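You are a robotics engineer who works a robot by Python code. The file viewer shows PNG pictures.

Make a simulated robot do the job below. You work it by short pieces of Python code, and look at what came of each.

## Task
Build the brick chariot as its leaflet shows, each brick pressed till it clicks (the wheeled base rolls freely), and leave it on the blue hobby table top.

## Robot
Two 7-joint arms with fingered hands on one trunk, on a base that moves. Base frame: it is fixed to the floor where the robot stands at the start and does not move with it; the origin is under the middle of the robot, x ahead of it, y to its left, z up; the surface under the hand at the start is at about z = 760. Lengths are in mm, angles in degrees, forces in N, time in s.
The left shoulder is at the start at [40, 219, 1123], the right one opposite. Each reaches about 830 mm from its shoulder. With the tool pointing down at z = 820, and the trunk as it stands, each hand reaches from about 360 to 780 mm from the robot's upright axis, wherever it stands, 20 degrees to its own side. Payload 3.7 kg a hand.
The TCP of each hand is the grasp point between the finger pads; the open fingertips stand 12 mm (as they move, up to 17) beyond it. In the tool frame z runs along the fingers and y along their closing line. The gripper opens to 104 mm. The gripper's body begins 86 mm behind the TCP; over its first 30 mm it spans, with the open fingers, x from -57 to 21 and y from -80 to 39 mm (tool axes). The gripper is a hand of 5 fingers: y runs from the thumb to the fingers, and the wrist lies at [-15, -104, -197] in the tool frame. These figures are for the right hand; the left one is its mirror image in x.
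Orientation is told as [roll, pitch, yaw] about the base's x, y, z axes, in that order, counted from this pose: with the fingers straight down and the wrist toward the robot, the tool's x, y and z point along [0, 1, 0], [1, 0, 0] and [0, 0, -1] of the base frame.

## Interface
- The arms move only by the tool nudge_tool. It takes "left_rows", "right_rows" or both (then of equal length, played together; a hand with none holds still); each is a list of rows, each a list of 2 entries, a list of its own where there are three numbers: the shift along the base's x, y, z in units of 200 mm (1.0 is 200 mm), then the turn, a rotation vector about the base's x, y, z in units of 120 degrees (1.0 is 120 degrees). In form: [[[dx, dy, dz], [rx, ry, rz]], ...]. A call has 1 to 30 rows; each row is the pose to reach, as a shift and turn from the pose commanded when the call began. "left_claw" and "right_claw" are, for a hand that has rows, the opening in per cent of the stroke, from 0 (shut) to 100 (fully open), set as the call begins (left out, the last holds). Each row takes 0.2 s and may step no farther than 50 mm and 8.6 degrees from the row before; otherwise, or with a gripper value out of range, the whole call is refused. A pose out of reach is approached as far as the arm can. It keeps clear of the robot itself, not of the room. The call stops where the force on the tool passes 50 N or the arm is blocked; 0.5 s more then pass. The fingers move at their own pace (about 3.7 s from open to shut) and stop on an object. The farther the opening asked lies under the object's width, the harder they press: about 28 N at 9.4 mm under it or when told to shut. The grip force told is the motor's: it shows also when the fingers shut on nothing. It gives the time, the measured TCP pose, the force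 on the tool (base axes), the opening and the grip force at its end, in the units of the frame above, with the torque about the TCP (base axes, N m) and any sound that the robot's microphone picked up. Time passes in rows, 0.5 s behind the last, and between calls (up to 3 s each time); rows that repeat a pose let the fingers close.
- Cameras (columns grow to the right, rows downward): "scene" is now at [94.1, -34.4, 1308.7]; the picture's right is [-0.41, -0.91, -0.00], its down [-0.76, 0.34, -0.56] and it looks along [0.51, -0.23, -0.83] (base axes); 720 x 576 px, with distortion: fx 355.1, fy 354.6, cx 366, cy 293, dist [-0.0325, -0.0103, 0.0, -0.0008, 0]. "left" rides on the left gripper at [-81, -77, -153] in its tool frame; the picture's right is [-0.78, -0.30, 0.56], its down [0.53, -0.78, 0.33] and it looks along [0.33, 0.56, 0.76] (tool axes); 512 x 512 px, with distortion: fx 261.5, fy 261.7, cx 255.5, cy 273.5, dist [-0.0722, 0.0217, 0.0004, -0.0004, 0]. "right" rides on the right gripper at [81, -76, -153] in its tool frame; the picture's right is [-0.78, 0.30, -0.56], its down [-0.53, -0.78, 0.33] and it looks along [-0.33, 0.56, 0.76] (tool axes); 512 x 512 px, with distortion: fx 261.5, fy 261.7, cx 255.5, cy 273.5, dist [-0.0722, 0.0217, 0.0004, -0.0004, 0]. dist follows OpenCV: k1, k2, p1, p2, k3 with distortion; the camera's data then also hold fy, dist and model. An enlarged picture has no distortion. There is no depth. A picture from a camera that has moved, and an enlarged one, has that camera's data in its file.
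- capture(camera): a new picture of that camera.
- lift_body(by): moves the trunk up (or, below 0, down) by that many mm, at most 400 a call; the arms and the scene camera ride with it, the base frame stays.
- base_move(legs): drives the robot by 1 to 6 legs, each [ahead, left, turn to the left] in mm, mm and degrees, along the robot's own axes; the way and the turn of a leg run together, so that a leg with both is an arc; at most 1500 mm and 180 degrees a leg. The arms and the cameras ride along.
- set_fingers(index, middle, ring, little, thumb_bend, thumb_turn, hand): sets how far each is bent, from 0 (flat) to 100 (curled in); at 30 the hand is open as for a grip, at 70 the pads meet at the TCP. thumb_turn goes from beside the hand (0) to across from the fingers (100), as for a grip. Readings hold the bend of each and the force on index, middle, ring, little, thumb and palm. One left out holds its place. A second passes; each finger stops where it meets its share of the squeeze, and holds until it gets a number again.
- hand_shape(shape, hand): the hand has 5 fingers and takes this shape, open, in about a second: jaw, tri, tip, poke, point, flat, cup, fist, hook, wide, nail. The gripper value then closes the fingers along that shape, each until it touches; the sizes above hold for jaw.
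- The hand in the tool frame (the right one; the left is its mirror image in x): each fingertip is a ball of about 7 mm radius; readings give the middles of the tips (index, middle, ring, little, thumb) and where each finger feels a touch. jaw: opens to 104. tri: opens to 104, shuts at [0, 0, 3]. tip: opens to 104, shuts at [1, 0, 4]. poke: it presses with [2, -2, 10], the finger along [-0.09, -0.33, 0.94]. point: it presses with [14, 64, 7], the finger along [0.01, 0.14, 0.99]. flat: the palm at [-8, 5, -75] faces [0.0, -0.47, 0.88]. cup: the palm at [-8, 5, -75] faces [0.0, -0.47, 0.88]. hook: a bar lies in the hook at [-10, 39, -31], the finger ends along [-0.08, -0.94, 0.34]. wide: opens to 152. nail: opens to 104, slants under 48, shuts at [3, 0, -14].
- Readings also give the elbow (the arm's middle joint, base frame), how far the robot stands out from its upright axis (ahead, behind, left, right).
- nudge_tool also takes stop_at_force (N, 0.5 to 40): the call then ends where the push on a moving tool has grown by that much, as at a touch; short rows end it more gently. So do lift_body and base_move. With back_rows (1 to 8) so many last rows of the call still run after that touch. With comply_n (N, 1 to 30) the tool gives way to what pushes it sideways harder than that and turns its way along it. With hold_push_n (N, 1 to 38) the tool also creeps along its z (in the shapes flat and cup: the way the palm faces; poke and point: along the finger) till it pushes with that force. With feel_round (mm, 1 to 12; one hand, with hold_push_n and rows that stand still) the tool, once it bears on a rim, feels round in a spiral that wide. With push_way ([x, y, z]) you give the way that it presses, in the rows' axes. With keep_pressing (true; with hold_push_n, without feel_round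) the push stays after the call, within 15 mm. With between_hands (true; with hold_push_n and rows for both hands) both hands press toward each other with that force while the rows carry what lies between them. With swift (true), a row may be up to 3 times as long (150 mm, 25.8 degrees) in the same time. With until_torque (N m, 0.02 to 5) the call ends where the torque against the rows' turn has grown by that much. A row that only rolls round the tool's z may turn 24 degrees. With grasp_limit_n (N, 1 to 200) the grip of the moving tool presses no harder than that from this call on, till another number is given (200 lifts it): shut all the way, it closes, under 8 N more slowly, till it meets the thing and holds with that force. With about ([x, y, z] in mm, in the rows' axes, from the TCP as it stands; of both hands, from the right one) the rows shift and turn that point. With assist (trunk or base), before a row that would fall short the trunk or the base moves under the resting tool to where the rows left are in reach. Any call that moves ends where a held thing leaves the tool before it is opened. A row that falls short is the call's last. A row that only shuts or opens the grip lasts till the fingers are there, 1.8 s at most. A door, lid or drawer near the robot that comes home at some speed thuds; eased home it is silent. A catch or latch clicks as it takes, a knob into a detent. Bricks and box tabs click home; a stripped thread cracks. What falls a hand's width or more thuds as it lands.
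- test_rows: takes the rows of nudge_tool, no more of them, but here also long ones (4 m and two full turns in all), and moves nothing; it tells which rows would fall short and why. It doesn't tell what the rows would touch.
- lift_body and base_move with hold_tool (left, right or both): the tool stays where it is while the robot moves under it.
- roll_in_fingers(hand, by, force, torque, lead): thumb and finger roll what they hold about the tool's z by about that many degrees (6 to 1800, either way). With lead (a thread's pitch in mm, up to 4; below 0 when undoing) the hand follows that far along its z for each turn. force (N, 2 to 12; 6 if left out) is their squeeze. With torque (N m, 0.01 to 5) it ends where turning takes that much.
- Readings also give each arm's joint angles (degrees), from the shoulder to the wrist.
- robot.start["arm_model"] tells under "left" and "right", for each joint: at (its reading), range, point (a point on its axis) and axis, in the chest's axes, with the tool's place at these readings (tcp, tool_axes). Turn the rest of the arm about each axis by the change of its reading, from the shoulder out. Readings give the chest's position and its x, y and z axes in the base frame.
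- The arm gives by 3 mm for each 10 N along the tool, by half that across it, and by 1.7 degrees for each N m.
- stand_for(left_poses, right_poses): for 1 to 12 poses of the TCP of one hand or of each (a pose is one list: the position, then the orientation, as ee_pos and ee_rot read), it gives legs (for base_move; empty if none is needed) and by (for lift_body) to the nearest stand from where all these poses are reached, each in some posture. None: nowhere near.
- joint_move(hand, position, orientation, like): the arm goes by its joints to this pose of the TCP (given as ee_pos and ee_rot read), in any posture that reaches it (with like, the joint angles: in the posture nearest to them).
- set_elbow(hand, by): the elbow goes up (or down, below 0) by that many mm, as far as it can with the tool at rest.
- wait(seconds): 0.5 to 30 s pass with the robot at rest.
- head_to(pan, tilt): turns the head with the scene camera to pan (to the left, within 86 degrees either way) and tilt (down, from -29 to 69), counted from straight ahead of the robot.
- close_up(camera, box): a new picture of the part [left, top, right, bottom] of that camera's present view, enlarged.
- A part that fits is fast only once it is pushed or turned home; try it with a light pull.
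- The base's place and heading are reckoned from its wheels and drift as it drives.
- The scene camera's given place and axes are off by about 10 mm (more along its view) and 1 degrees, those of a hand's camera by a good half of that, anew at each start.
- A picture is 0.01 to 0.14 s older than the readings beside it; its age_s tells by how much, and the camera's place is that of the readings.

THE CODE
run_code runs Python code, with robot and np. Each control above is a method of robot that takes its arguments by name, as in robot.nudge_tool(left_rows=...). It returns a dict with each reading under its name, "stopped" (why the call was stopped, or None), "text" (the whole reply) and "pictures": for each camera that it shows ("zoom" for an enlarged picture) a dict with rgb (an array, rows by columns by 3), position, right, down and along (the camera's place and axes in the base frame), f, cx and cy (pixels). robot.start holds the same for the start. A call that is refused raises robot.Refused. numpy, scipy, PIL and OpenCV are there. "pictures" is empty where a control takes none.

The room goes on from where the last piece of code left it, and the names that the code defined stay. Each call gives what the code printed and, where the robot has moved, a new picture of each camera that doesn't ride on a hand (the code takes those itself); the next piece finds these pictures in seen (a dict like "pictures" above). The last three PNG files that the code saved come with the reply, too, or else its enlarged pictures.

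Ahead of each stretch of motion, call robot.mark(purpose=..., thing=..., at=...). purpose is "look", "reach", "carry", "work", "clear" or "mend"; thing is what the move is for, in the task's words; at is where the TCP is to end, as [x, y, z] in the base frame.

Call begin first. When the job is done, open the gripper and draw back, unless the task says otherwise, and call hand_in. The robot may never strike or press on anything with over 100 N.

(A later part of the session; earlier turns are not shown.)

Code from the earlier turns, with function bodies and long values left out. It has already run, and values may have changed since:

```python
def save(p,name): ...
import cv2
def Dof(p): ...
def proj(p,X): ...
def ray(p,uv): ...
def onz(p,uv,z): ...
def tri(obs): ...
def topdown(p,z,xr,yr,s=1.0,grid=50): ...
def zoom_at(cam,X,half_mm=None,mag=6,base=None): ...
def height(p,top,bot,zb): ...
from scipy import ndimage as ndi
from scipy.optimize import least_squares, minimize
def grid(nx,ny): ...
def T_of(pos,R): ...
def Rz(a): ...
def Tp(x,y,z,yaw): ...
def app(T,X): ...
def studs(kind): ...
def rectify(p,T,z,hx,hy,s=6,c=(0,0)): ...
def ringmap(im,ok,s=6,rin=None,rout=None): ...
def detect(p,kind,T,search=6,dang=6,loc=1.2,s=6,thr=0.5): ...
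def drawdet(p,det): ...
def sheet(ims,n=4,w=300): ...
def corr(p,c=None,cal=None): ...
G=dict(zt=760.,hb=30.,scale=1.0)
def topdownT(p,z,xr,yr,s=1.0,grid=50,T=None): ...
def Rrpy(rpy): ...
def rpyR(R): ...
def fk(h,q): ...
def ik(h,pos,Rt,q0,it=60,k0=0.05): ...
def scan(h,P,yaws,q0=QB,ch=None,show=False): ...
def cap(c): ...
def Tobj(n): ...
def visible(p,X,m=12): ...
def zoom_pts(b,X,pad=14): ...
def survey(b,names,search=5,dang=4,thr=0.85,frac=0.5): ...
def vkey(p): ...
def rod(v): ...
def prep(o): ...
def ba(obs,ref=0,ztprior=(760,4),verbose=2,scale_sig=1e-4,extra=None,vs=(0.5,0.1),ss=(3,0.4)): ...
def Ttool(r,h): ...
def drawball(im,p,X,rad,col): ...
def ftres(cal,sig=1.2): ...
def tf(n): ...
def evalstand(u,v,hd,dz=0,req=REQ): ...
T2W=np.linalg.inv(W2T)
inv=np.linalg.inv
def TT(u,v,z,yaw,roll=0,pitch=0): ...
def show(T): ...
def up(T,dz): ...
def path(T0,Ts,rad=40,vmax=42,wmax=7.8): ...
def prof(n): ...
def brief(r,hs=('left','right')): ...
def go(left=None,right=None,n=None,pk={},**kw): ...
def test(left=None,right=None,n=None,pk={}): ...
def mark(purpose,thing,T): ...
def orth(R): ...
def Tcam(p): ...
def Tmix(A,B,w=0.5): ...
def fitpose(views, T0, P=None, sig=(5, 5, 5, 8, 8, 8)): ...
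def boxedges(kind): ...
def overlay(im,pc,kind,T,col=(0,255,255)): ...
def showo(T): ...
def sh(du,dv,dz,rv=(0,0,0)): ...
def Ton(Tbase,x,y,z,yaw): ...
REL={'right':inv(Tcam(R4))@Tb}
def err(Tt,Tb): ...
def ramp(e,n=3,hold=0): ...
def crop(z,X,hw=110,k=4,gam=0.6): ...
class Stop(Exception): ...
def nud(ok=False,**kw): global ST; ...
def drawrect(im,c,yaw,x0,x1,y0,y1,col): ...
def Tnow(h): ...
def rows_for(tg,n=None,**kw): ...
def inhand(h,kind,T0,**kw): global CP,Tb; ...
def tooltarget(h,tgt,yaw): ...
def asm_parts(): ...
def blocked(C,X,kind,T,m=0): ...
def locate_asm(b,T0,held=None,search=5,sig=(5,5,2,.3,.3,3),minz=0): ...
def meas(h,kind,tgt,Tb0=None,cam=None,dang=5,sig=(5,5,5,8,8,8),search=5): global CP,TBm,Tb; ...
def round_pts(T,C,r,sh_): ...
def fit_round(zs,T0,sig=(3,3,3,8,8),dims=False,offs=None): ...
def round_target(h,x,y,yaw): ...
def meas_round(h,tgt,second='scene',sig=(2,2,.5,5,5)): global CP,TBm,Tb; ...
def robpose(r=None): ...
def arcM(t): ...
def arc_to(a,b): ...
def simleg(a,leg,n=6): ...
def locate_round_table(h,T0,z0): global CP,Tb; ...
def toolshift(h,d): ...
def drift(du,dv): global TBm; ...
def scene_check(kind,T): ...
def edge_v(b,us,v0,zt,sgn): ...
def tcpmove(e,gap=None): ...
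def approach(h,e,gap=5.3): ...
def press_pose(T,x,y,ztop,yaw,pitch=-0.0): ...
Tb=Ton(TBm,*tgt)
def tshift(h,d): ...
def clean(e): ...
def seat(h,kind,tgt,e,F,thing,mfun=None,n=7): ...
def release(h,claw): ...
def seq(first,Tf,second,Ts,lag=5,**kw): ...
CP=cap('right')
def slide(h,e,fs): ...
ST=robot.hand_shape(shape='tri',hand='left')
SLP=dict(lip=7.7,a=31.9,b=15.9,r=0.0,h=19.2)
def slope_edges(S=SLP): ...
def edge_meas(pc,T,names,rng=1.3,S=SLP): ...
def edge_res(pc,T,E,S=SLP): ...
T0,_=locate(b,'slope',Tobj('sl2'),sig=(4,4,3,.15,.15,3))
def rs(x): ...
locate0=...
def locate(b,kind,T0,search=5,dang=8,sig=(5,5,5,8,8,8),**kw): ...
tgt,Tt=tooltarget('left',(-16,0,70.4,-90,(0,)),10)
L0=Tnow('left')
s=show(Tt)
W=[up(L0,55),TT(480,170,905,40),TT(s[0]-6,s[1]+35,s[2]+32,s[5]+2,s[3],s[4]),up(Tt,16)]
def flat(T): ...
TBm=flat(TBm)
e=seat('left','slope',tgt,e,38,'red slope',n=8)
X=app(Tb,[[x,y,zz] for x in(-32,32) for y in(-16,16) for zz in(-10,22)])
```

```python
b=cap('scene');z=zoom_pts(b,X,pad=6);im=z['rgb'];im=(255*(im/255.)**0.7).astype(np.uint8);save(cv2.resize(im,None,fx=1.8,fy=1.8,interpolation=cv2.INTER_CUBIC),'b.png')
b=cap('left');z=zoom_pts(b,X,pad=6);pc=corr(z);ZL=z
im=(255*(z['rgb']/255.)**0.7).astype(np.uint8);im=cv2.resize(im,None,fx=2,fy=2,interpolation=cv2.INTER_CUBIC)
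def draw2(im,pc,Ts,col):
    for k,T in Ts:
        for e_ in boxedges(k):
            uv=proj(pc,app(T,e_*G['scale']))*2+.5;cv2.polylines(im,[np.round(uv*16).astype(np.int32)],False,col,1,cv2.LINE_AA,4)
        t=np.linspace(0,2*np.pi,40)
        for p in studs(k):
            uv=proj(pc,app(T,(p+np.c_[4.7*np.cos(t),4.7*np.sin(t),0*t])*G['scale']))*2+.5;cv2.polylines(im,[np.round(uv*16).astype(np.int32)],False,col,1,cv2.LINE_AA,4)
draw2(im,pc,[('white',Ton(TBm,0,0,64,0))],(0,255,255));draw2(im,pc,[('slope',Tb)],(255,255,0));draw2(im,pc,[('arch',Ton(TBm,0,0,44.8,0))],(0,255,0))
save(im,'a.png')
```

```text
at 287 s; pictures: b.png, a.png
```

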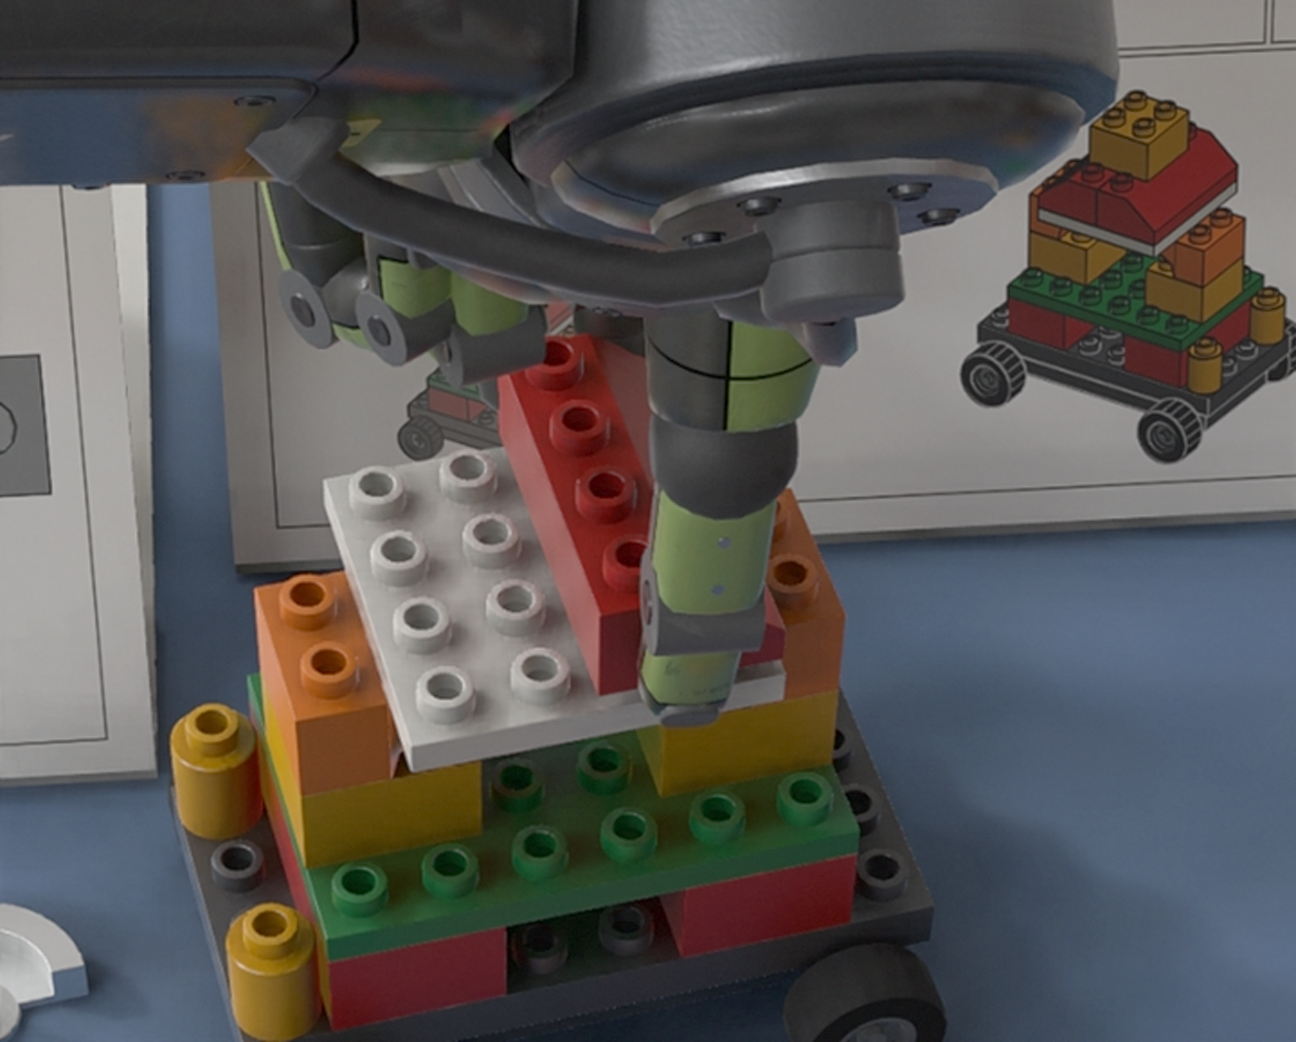

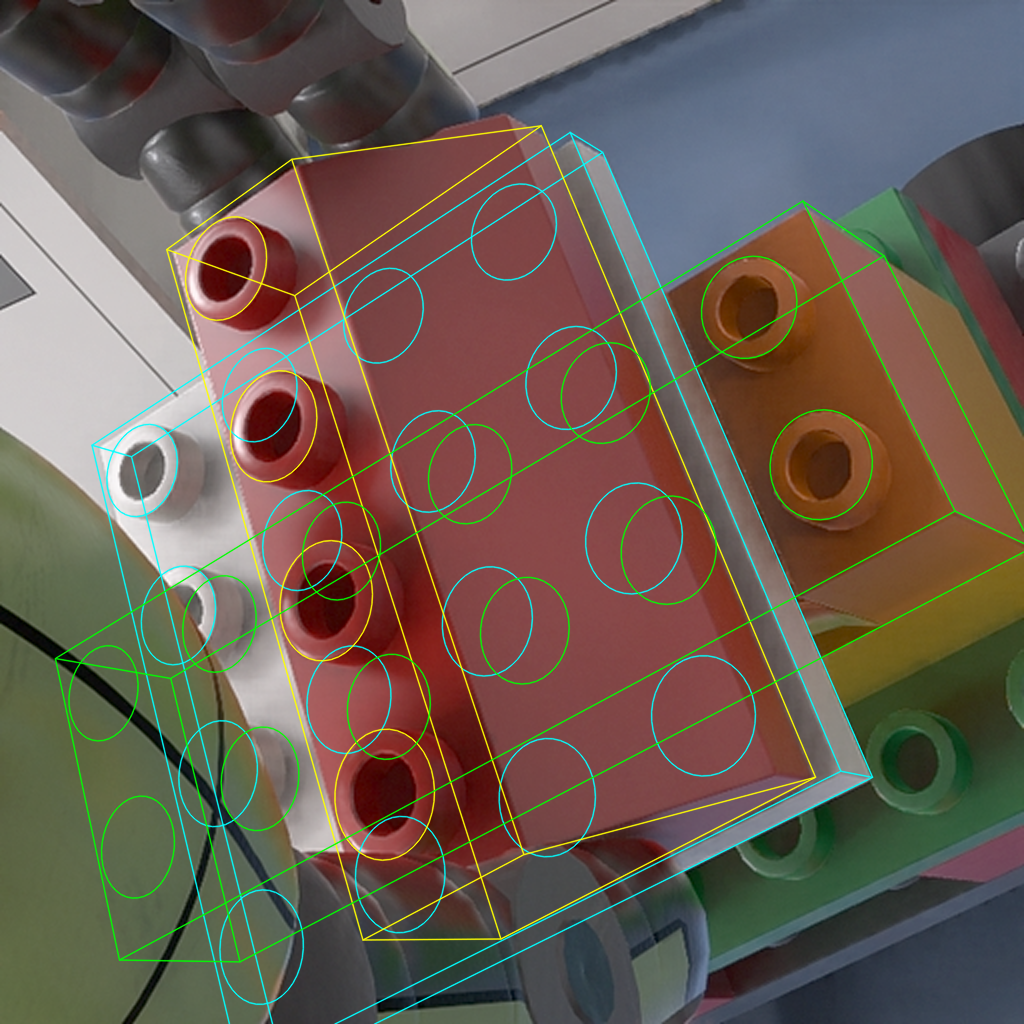

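```python
def seg_meas(pc,T,segs,rng=1.2,thr=0.2):
    im=cv2.GaussianBlur(np.sqrt(pc['rgb'].astype(np.float32)),(0,0),0.8);out=[]
    for A,B,k in segs:
        A,B=np.array(A,float),np.array(B,float)
        for j in range(k):
            t=(j+np.linspace(0.1,0.9,14))/k;Pm=(A+t[:,None]*(B-A))*G['scale'];X=app(T,Pm);uv=proj(pc,X)
            if (uv<3).any() or (uv[:,0]>im.shape[1]-3).any() or (uv[:,1]>im.shape[0]-3).any(): continue
            dv=uv[-1]-uv[0];nn=np.array([-dv[1],dv[0]])/np.linalg.norm(dv);px=pc['f']/((X.mean(0)-pc['position'])@pc['along'])
            o=np.arange(-rng*px,rng*px+.01,0.25);Q=uv[:,None]+o[None,:,None]*nn
            pr=np.stack([ndi.map_coordinates(im[...,c],[Q[...,1],Q[...,0]],order=1) for c in range(3)],-1)
            g=np.median(np.linalg.norm(ndi.gaussian_filter1d(pr,2,axis=1,order=1),axis=2),0)*4;i=g.argmax()
            if i in(0,len(o)-1) or g[i]<thr: continue
            out.append((Pm.mean(0),uv.mean(0)+o[i]*nn,nn,px))
    return out
def stud_obs(pc,kind,T,det):
    P=studs(kind)*G['scale'];out=[]
    for d in det:
        px=pc['f']/((app(T,P[d[0]])[0]-pc['position'])@pc['along'])
        out+=[(P[d[0]],np.array(d[1]),np.array(n),px) for n in([1.,0],[0,1.])]
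    return out
def ores(pc,T,O): 
    uv=proj(pc,app(T,np.array([o[0] for o in O])));return np.array([(u-o[1])@o[2]/o[3] for u,o in zip(uv,O)])
def dT(x,c=np.zeros(3)): return T_of(c+x[:3],rod(x[3:6]))@T_of(-c,np.eye(3))
def slope_segs(names): 
    ed=slope_edges();return [(ed[n][0],ed[n][1],4) for n in names]
def joint(views,Rel0,sigrel=(3,3,3,5,5,5)):
    # views: (pc,Tref,obs on ref,obs on part)
    def res(x):
        r=[];Rl=Rel0@dT(x[:6])
        for i,(pc,Tr,O1,O2) in enumerate(views):
            T=Tr@dT(x[6+6*i:12+6*i]);r+=[ores(pc,T,O1)/.07,ores(pc,T@Rl,O2)/.07]
        return np.r_[np.concatenate(r),x/np.r_[sigrel,[5,5,3,.3,.3,3]*len(views)]]
    s=least_squares(res,np.zeros(6+6*len(views)),loss='soft_l1');s=least_squares(res,s.x,loss='cauchy',f_scale=2)
    n=len(s.x);print('  joint med',np.median(abs(s.fun[:-n])).round(2),'outl',(abs(s.fun[:-n])>3).sum(),'of',len(s.fun)-n,'sd',np.sqrt(np.diag(np.linalg.pinv(s.jac.T@s.jac)))[:6])
    return Rel0@dT(s.x[:6]),[v[1]@dT(s.x[6+6*i:12+6*i]) for i,v in enumerate(views)]
def dots(z,*Os):
    im=(255*(z['rgb']/255.)**0.7).astype(np.uint8)
    for O,c in zip(Os,[(0,255,255),(0,255,0)]):
        for o in O: cv2.circle(im,tuple(np.round(o[1]).astype(int).tolist()),2,c,-1)
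    return im
Tw=Ton(TBm,0,0,64,0);Rel0=inv(Tw)@Tb
pcL=corr(ZL)
OwL=seg_meas(pcL,Tw,[([-31.9,-31,0],[-31.9,31,0],6),([-31,31.9,0],[-18,31.9,0],2),([31,-31.9,6.4],[18,-31.9,6.4],2),([31.9,-31,6.4],[31.9,-24,6.4],1),([-31.9,-31.9,0],[-31.9,-31.9,6.4],1),([-33,-15.9,0],[-47,-15.9,0],2)])
OsL=stud_obs(pcL,'slope',Tb,detect(pcL,'slope',Tb,search=1,dang=0,thr=.85,loc=1.0))+seg_meas(pcL,Tb,slope_segs(['ridge','liptop','lipbot','backtop']),rng=.7)
b=cap('scene');ZS=zoom_pts(b,X,pad=6);pcS=corr(ZS)
TwS,_=locate0(b,'white',Tw,z=ZS,use=list(range(8,16)),sig=(5,5,2,.3,.3,3));OwS=stud_obs(pcS,'white',TwS,locate.last[1])
OsS=stud_obs(pcS,'slope',TwS@Rel0,detect(pcS,'slope',TwS@Rel0,search=1.5,dang=0,thr=.85,loc=1.5))
Rel,Ts_=joint([(pcL,Tw,OwL,OsL),(pcS,TwS,OwS,OsS)],Rel0)
print(len(OsS)//2,err(Ts_[0]@Tp(-16,0,6.4,-90),Ts_[0]@Rel),showo(Ts_[0]))
Rel1,Ts1=joint([(pcL,Tw,OwL,OsL)],Rel0);print(err(Ts1[0]@Tp(-16,0,6.4,-90),Ts1[0]@Rel1))
save(np.hstack([dots(ZL,OwL,OsL),dots(ZS,OwS,OsS)[:512]]),'a.png')
```

```text
scene white 8 studs rms 0.012 sd [0.19 0.8  0.84 0.13 0.16 0.06]
  joint med 0.55 outl 3 of 58 sd [0.15 0.1  0.18 0.28 0.27 0.17]
2 [ 0.7  -0.11 -5.03  1.93  1.53 -0.15] [544.45 -56.47 854.62   0.22   0.49 100.39]
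  joint med 0.43 outl 2 of 38 sd [0.22 0.18 0.36 0.32 0.39 0.21]
[ 0.98  0.33 -6.05  1.82  0.81 -0.25]
at 287 s; pictures: a.png
```

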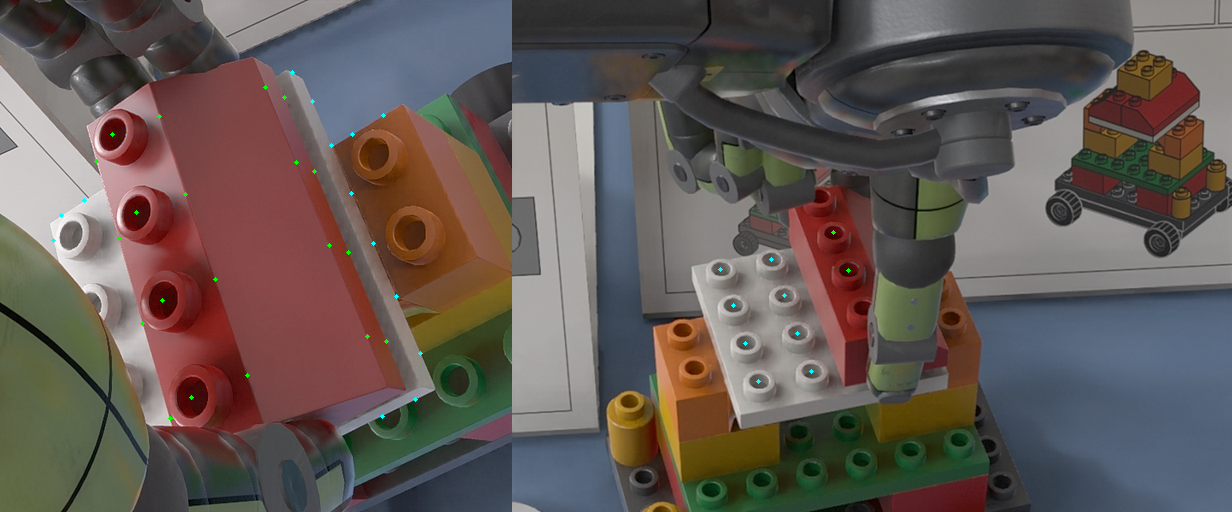

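```python
print(ores(pcS,Ts_[1]@Rel,OsS).round(2),ores(pcS,Ts_[1],OwS).round(2),ores(pcL,Ts_[0],OwL).round(2),ores(pcL,Ts_[0]@Rel,OsL).round(2))
def big(z,Ts,X,half=70,k=4,g=0.7):
    pc=corr(z);c=proj(pc,X).mean(0);l,t=int(c[0]-half),int(c[1]-half)
    im=(255*(z['rgb']/255.)**g).astype(np.uint8);im=cv2.warpAffine(im,np.array([[k,0,-l*k],[0,k,-t*k]],float),(2*half*k,2*half*k),flags=cv2.INTER_CUBIC)
    tt=np.linspace(0,2*np.pi,40)
    for kd,T,col in Ts:
        for e_ in boxedges(kd)+[p+np.c_[4.7*np.cos(tt),4.7*np.sin(tt),0*tt] for p in studs(kd)]:
            uv=(proj(pc,app(T,e_*G['scale']))-[l,t])*k;cv2.polylines(im,[np.round(uv*16).astype(np.int32)],False,col,1,cv2.LINE_AA,4)
    return im
save(big(ZS,[('white',TwS,(0,255,255)),('slope',TwS@Tp(-16,0,6.4,-90),(255,255,0))],app(TwS,[0,0,14]),150,4),'a.png')
save(big(ZS,[],app(TwS,[-14,30,8]),80,7),'b.png')
```

```text
[-0.05  0.01  0.07 -0.22] [-0.01  0.02 -0.02  0.02 -0.02  0.02 -0.03  0.    0.02 -0.02 -0.    0.01  0.01  0.01  0.04  0.  ] [-0.09 -0.05 -0.05 -0.01  0.04  0.1  -0.04  0.01 -0.    0.03  0.12  0.02 -0.05 -0.05] [ 0.09 -0.05  0.04 -0.01 -0.04  0.06  0.02  0.03 -0.02 -0.06  0.15  0.08 -0.17 -0.18 -0.35 -0.35  0.05  0.06  0.03 -0.04  0.01  0.01 -0.08  0.06]
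at 287 s; pictures: a.png, b.png
```

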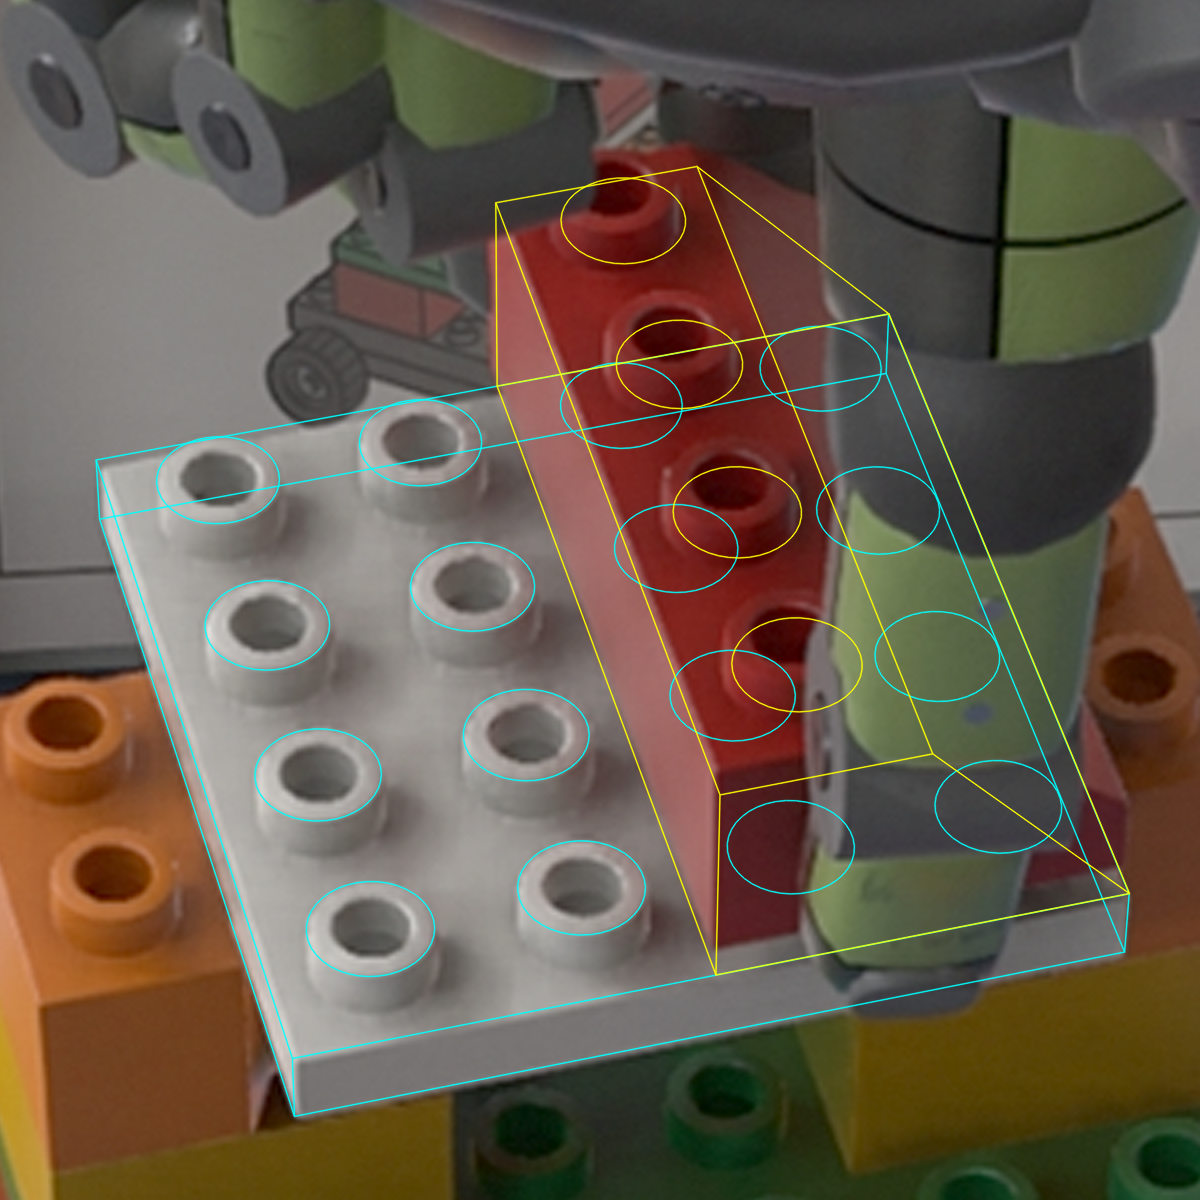

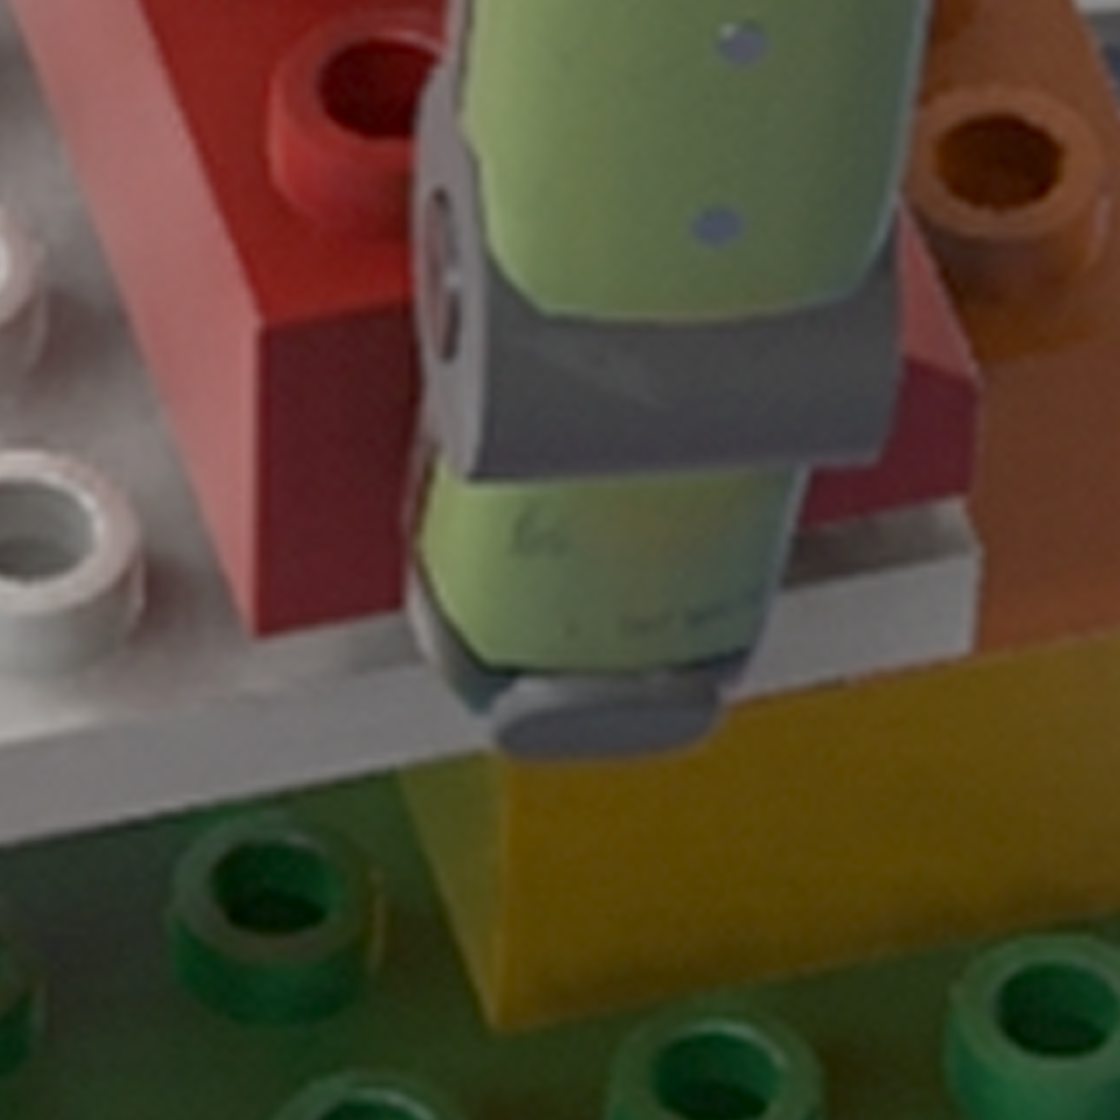

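```python
ax=np.array([-0.181,0.983,0]);ab=[0,0,-11]
nud(left_rows=[sh(0,0,-1.0,rv=a*ax) for a in (0.8,1.6,0.8,-0.8,-1.6,-0.8,0,0)],hold_push_n=38,push_way=[0,0,-1],about=ab)
e=meas('left','slope',tgt,Tb0=Ton(TBm,-16,0,71.4,-90),search=5)
def scene_fit(parts,use=list(range(8,16)),half=150,k=3):
    global TwS,ZS
    Tw=Ton(TBm,0,0,64,0);b=cap('scene');ZS=zoom_pts(b,app(Tw,[[x,y,zz] for x in(-32,32) for y in(-32,32) for zz in(0,28)]),pad=6)
    TwS,_=locate0(b,'white',flat(Tw),z=ZS,use=use,sig=(5,5,2,.3,.3,3))
    save(big(ZS,[('white',TwS,(0,255,255))]+[(kd,TwS@Tp(t[0],t[1],t[2]-64,t[3]),(255,255,0)) for kd,t in parts],app(TwS,[0,0,14]),half,k),'b.png')
scene_fit([('slope',tgt)])
```

```text
left pose [545.54 -67.99 869.4   -0.1   -1.7   10.76] F [-3.5, 0.5, 34.1] M [-0.17, -0.43, -0.01] w 51.8 g 11.1 ff [31.3, 8.4, 0.0, 0.0, 14.7, 0.0]
   tips [[-8.1, 29.4, 2.7], [8.9, 33.2, 3.1], [24.9, -4.0, -63.3], [36.2, -5.4, -69.4], [0.5, -36.1, 1.6]] q [91.1, 2.7, -102.0, 82.6, -126.5, 80.6, -82.5]
  >> left_touch: [[-9.3, 30.6, 7.4], [8.6, 31.5, 8.1], -, -, [1.4, -32.7, 6.5]]
  >> left joints allow a turn about the tool's z of: [60.0, -60.0]
t 288.7 stopped None
none found
  scene white 8 studs rms 0.022 sd [0.19 0.82 0.86 0.13 0.17 0.06]
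at 289 s; pictures: scene, a.png, b.png
```

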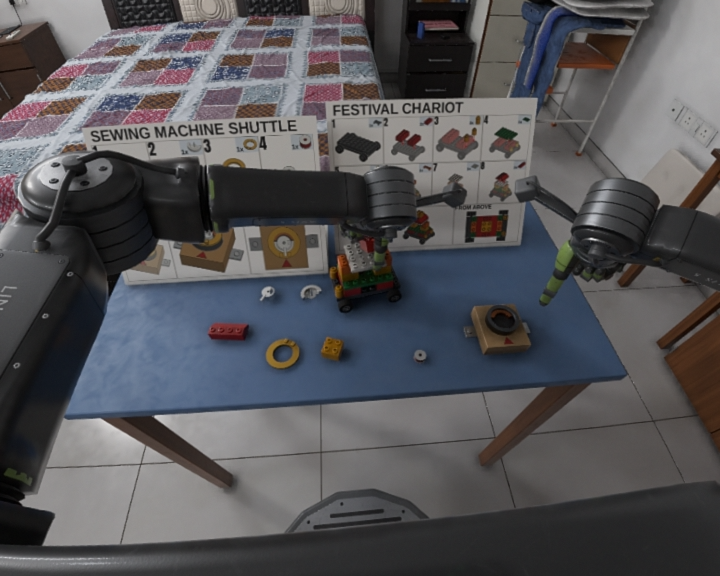

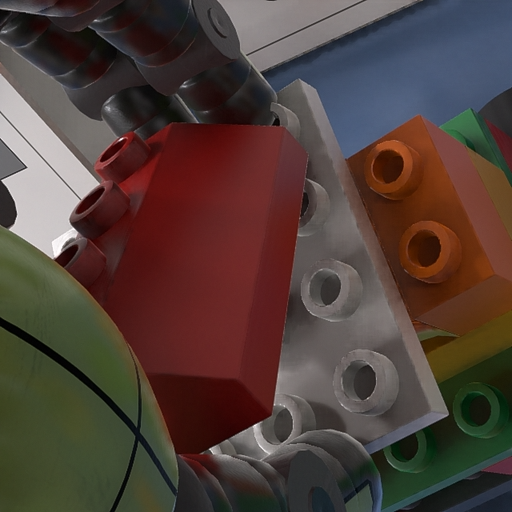

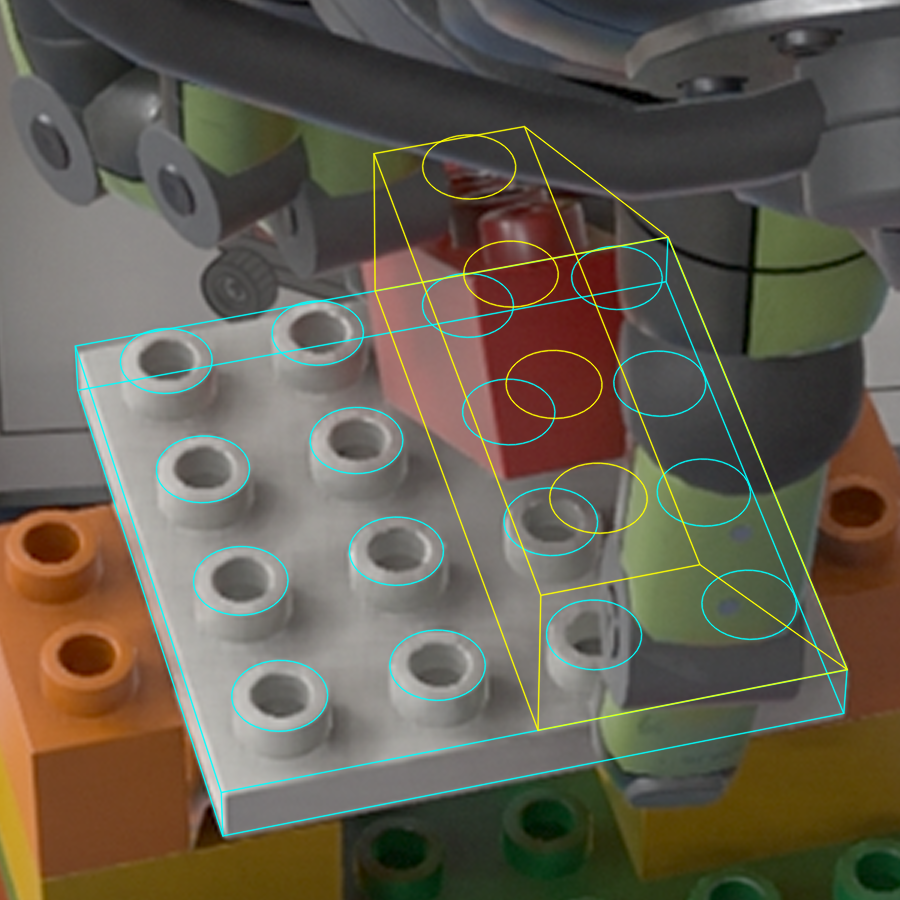

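```python
b=cap('left');BL=b;save(b['rgb'],'c.png')
Tw=Ton(TBm,0,0,64,0)
ZL=zoom_pts(b,app(Tw,[[x,y,zz] for x in(-32,10) for y in(-40,40) for zz in(0,50)]),pad=6)
save(cv2.resize((255*(ZL['rgb']/255.)**0.65).astype(np.uint8),None,fx=2,fy=2,interpolation=cv2.INTER_CUBIC),'a.png')
scene_fit([])
save(cv2.resize((255*(ZS['rgb']/255.)**0.65).astype(np.uint8),None,fx=2,fy=2,interpolation=cv2.INTER_CUBIC),'b.png')
print(ST['text'])
```

```text
scene white 8 studs rms 0.023 sd [0.19 0.82 0.86 0.13 0.17 0.06]
time: 288.7
left_ee_pos: [477.7, -272.1, 869.4]
left_ee_rot: [-0.1, -1.7, -11.8]
left_force: [-3.5, 0.5, 34.1]
left_moment: [-0.17, -0.43, -0.01]
left_grip_width: 51.8
left_gripper_force: 11.1
left_shape: tri
left_bend: [53.0, 51.0, 100.0, 100.0, 50.0, 100.0]
left_finger forces: [31.3, 8.4, 0.0, 0.0, 14.7, 0.0]
left_fingertips: [[-8.1, 29.4, 2.7], [8.9, 33.2, 3.1], [24.9, -4.0, -63.3], [36.2, -5.4, -69.4], [0.5, -36.1, 1.6]]
left_touch: [[-9.3, 30.6, 7.4], [8.6, 31.5, 8.1], -, -, [1.4, -32.7, 6.5]]
left_joint angles: [91.1, 2.7, -102.0, 82.6, -126.5, 80.6, -82.5]
left_elbow: [415.0, 51.3, 1121.3]
right_ee_pos: [255.2, -498.4, 892.5]
right_ee_rot: [0.3, 1.8, -72.7]
right_force: [0.6, 0.8, -0.6]
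right_moment: [0.01, -0.04, 0.0]
right_grip_width: 83.9
right_gripper_force: 0.0
right_shape: tri
right_bend: [38.0, 38.0, 95.0, 96.0, 37.0, 98.0]
right_finger forces: [0.0, 0.1, 0.1, 0.1, 0.0, 0.0]
right_fingertips: [[8.6, 49.1, 3.8], [-8.5, 49.2, 4.3], [-25.2, -7.7, -56.2], [-36.7, -8.3, -61.4], [-0.3, -50.5, 3.5]]
right_joint angles: [74.2, 71.0, -77.6, 125.7, -130.1, 98.9, -78.5]
right_elbow: [-45.1, -546.2, 1087.4]
left joints allow a turn about the tool's z of: [60.0, -60.0]
trunk travel left (down, up): [-356.0, 115.0]
robot x, y, heading: [1.0, -11.6, -22.5]
stands out: [603.0, 373.0, 277.0, 583.0]
chest position: [-0.0, -13.5, 1118.4]
chest axes: [[0.9254, -0.379, 0.0026], [0.379, 0.9254, 0.0017], [-0.0031, -0.0005, 1.0]]
head pan, tilt: [-4.1, 52.0]
at 289 s; pictures: c.png, a.png, b.png
```

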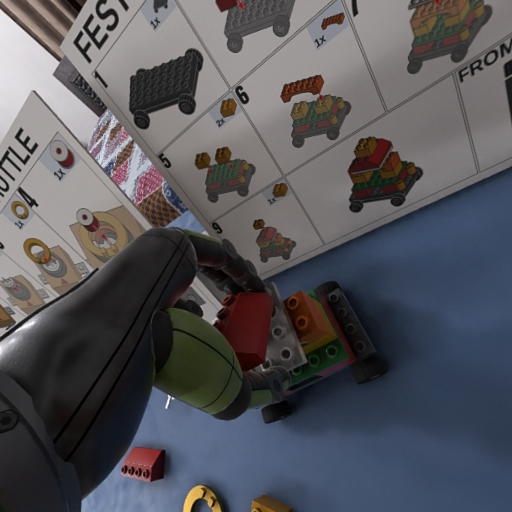

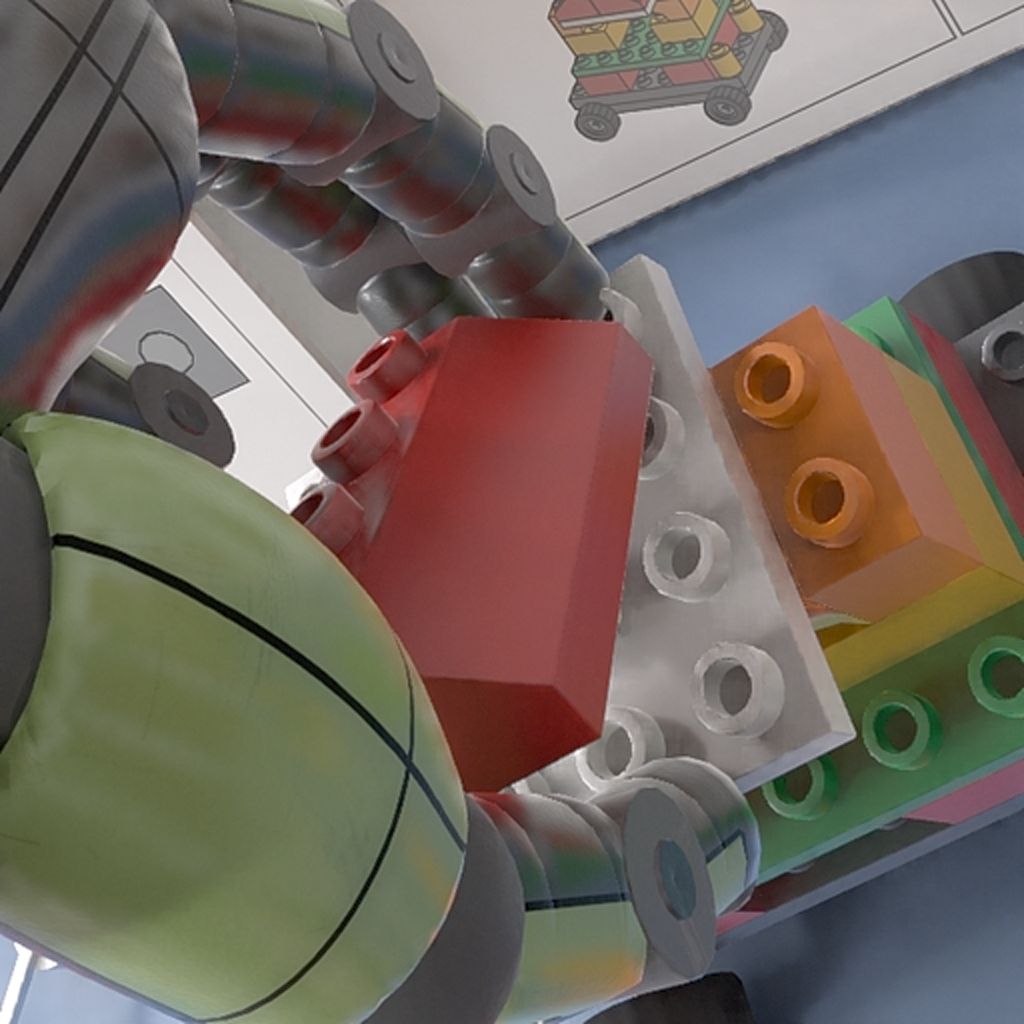

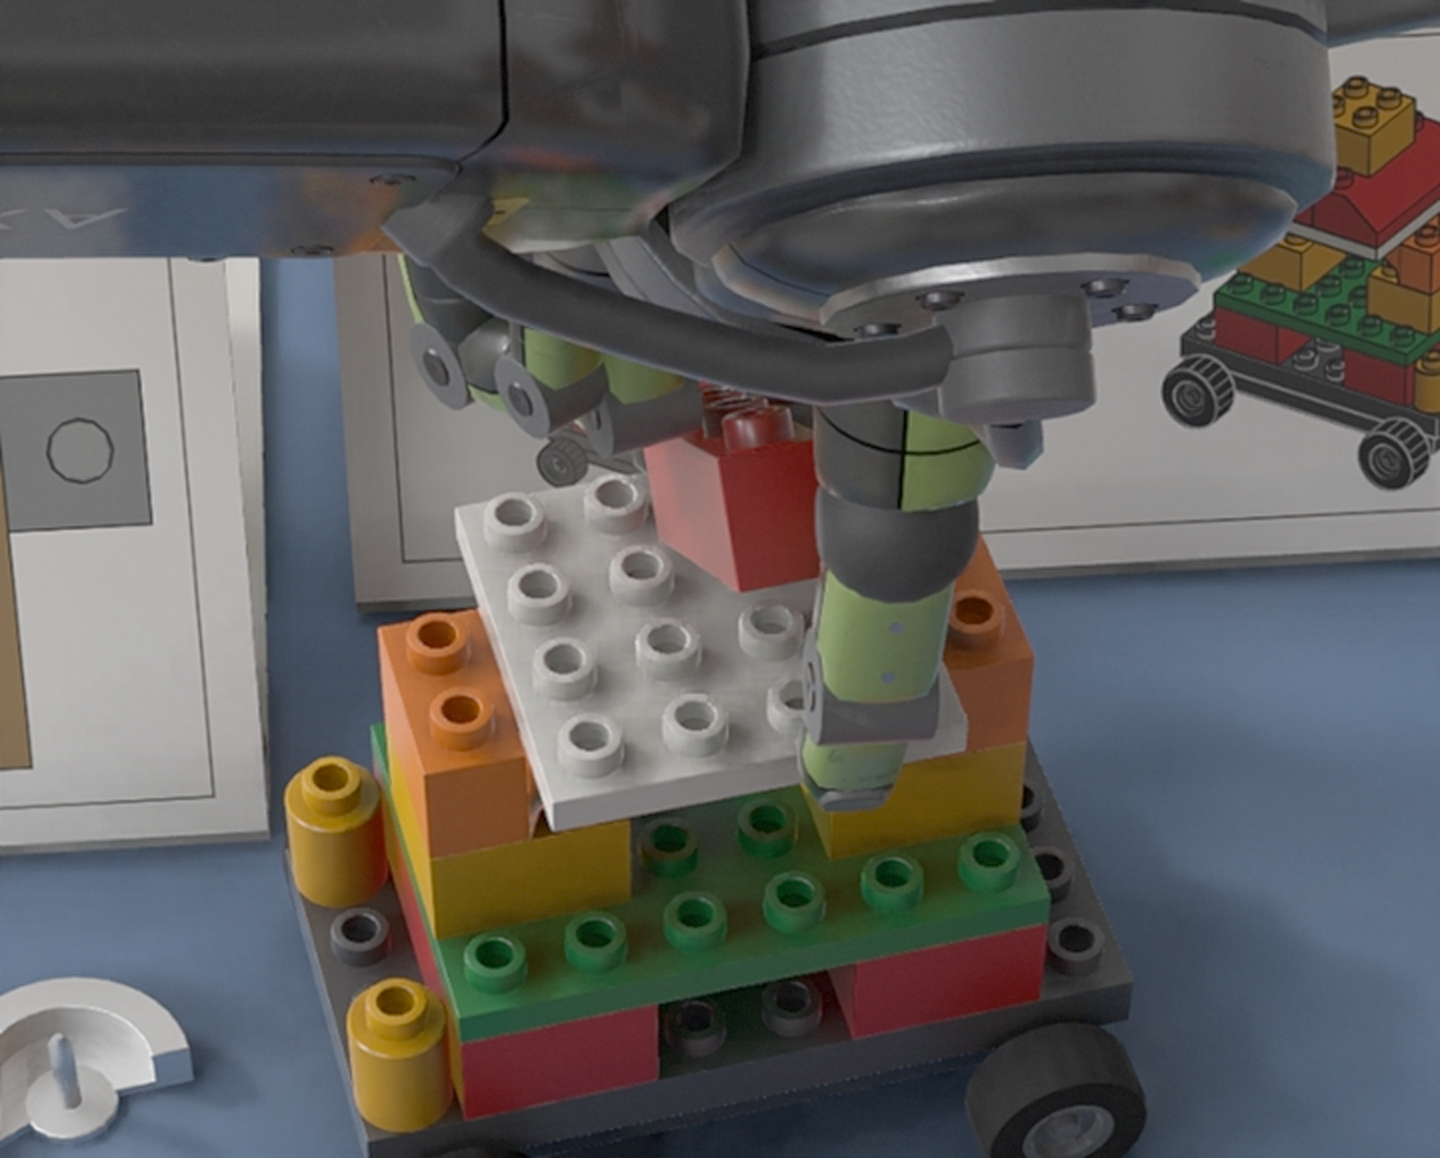

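```python
pcL=corr(ZL);pcS=corr(ZS)
def pts_obs(pc,T,L):
    out=[]
    for P,uv in L:
        P=np.array(P,float);px=pc['f']/((app(T,P)[0]-pc['position'])@pc['along'])*3
        out+=[(P,(np.array(uv)-.5)/2,np.array(n),px) for n in([1.,0],[0,1.])]
    return out
Ts0=Tw@Tp(-16,0,25,-90)@T_of([0,0,0],rod([0,28,0]))
OsL=pts_obs(pcL,Ts0,[((31.9,0,19.2),(457,318)),((31.9,-15.9,7.3),(615,323)),((31.9,-15.9,0),(653,365)),((-31.9,-15.9,7.3),(553,686)),((-31.9,-15.9,0),(602,737)),((24,8,22.6),(377,360)),((8,8,22.6),(340,432))])
OwL=pts_obs(pcL,Tw,[((-31.9,31.9,0),(855,737)),((-31.9,31.9,6.4),(830,733)),((-31.9,-31.9,6.4),(640,253)),((-31.9,-31.9,0),(665,270)),((-24,24,9.8),(730,687)),((-24,8,9.8),(678,555)),((-8,24,9.8),(612,750))])
OsS=pts_obs(pcS,Ts0,[((-31.9,15.9,19.2),(723,457)),((-31.9,15.9,0),(739,590)),((31.9,15.9,0),(657,531))])
OwS=stud_obs(pcS,'white',TwS,locate.last[1])
Rel,Ts_=joint([(pcL,Tw,OwL,OsL),(pcS,TwS,OwS,OsS)],inv(Tw)@Ts0,sigrel=(20,20,20,20,20,20))
C=np.array([[x,y,zz] for zz in(0,19.2) for x in(31.9,-31.9) for y in(-15.9 if zz==0 else 0,15.9)])
print('corners in plate frame (x left,y toward robot,z above plate top)\n',app(Rel,C)-[0,0,6.4])
print('in tool\n',app(inv(Tcam(BL))@Ts_[0]@Rel,C));print(showo(Ts_[0]@Rel),showo(Ts_[0]))
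print('plate in tool',app(inv(Tcam(BL))@Ts_[0],[[-16,32,6.4],[-16,-32,6.4]]))
save(big(ZL,[('white',Ts_[0],(0,255,255)),('slope',Ts_[0]@Rel,(255,255,0))],app(Ts_[0]@Rel,[0,0,10]),200,2),'a.png')
```

```text
joint med 0.34 outl 0 of 50 sd [0.34 0.15 0.21 0.41 0.25 0.23]
corners in plate frame (x left,y toward robot,z above plate top)
 [[-28.6  -16.09   1.37]
 [  3.19 -16.61   1.23]
 [-27.6   35.14  39.38]
 [  4.19  34.62  39.24]
 [-12.82 -27.79  16.72]
 [  3.07 -28.05  16.65]
 [-11.82  23.44  54.73]
 [  4.08  23.18  54.66]]
in tool
 [[-15.15  15.45   8.03]
 [ 16.64  16.17   8.02]
 [-14.02 -34.45 -31.72]
 [ 17.77 -33.72 -31.72]
 [  0.47  27.77  -6.99]
 [ 16.36  28.13  -7.  ]
 [  1.6  -22.13 -46.74]
 [ 17.49 -21.76 -46.74]]
[536.58 -69.56 879.63  -5.65  36.46   7.47] [543.38 -55.84 852.92   0.14   0.28 100.29]
plate in tool [[ -2.23 -32.58   7.69]
 [ -2.65  31.38   9.88]]
at 289 s; pictures: a.png
```

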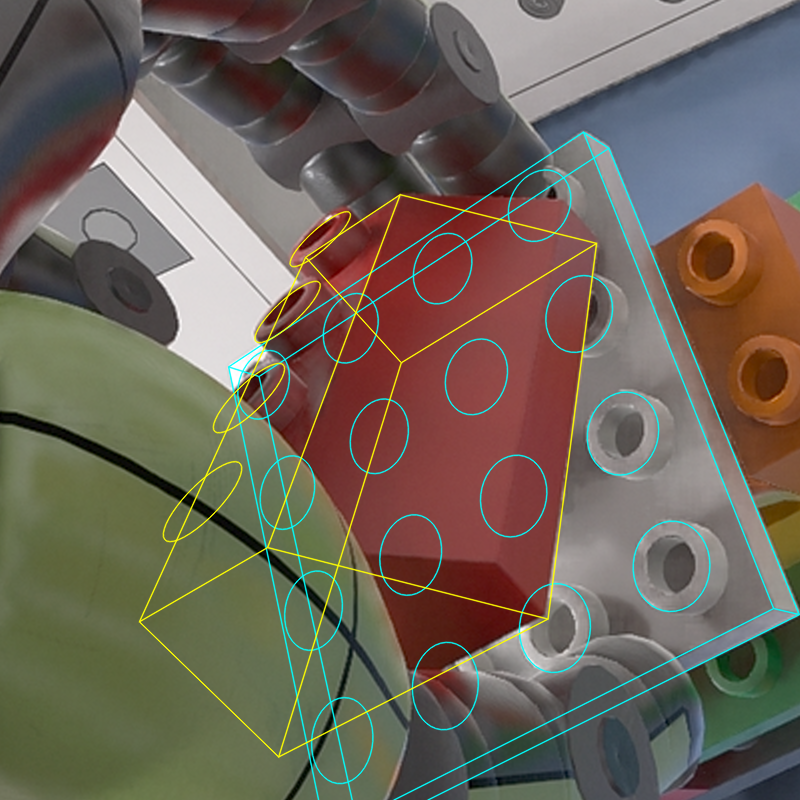

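```python
Tlean=Ts_[0]@Rel
mark('mend','red slope',up(Tcam(BL),3))
nud(left_rows=[sh(0,0,14),sh(0,0,21),sh(0,0,22.5),sh(0,0,22.5)],left_claw=60)
b=cap('left');ZL=zoom_pts(b,app(Tw,[[x,y,zz] for x in(-32,10) for y in(-40,40) for zz in(0,50)]),pad=6)
save(cv2.resize((255*(ZL['rgb']/255.)**0.65).astype(np.uint8),None,fx=1.5,fy=1.5,interpolation=cv2.INTER_CUBIC),'a.png')
scene_fit([])
```

```text
left pose [544.16 -66.51 871.1    0.8   -0.2   10.66] F [-0.1, -0.1, 0.2] M [-0.03, 0.0, 0.0] w 61.6 g 0.1 ff [0.0, 0.0, 0.0, 0.0, 0.2, 0.0]
   tips [[-7.8, 36.6, 2.8], [9.4, 36.9, 3.3], [24.5, -6.3, -61.2], [36.9, -7.5, -67.3], [0.8, -41.0, 3.2]] q [91.9, 3.0, -101.6, 82.9, -124.3, 81.5, -83.7]
  >> left_touch: [-, -, -, -, [0.1, -37.2, -25.0]]
  >> left joints allow a turn about the tool's z of: [60.0, -60.0]
t 290.0 stopped None
  scene white 8 studs rms 0.017 sd [0.19 0.81 0.86 0.13 0.16 0.06]
at 290 s; pictures: scene, a.png, b.png
```

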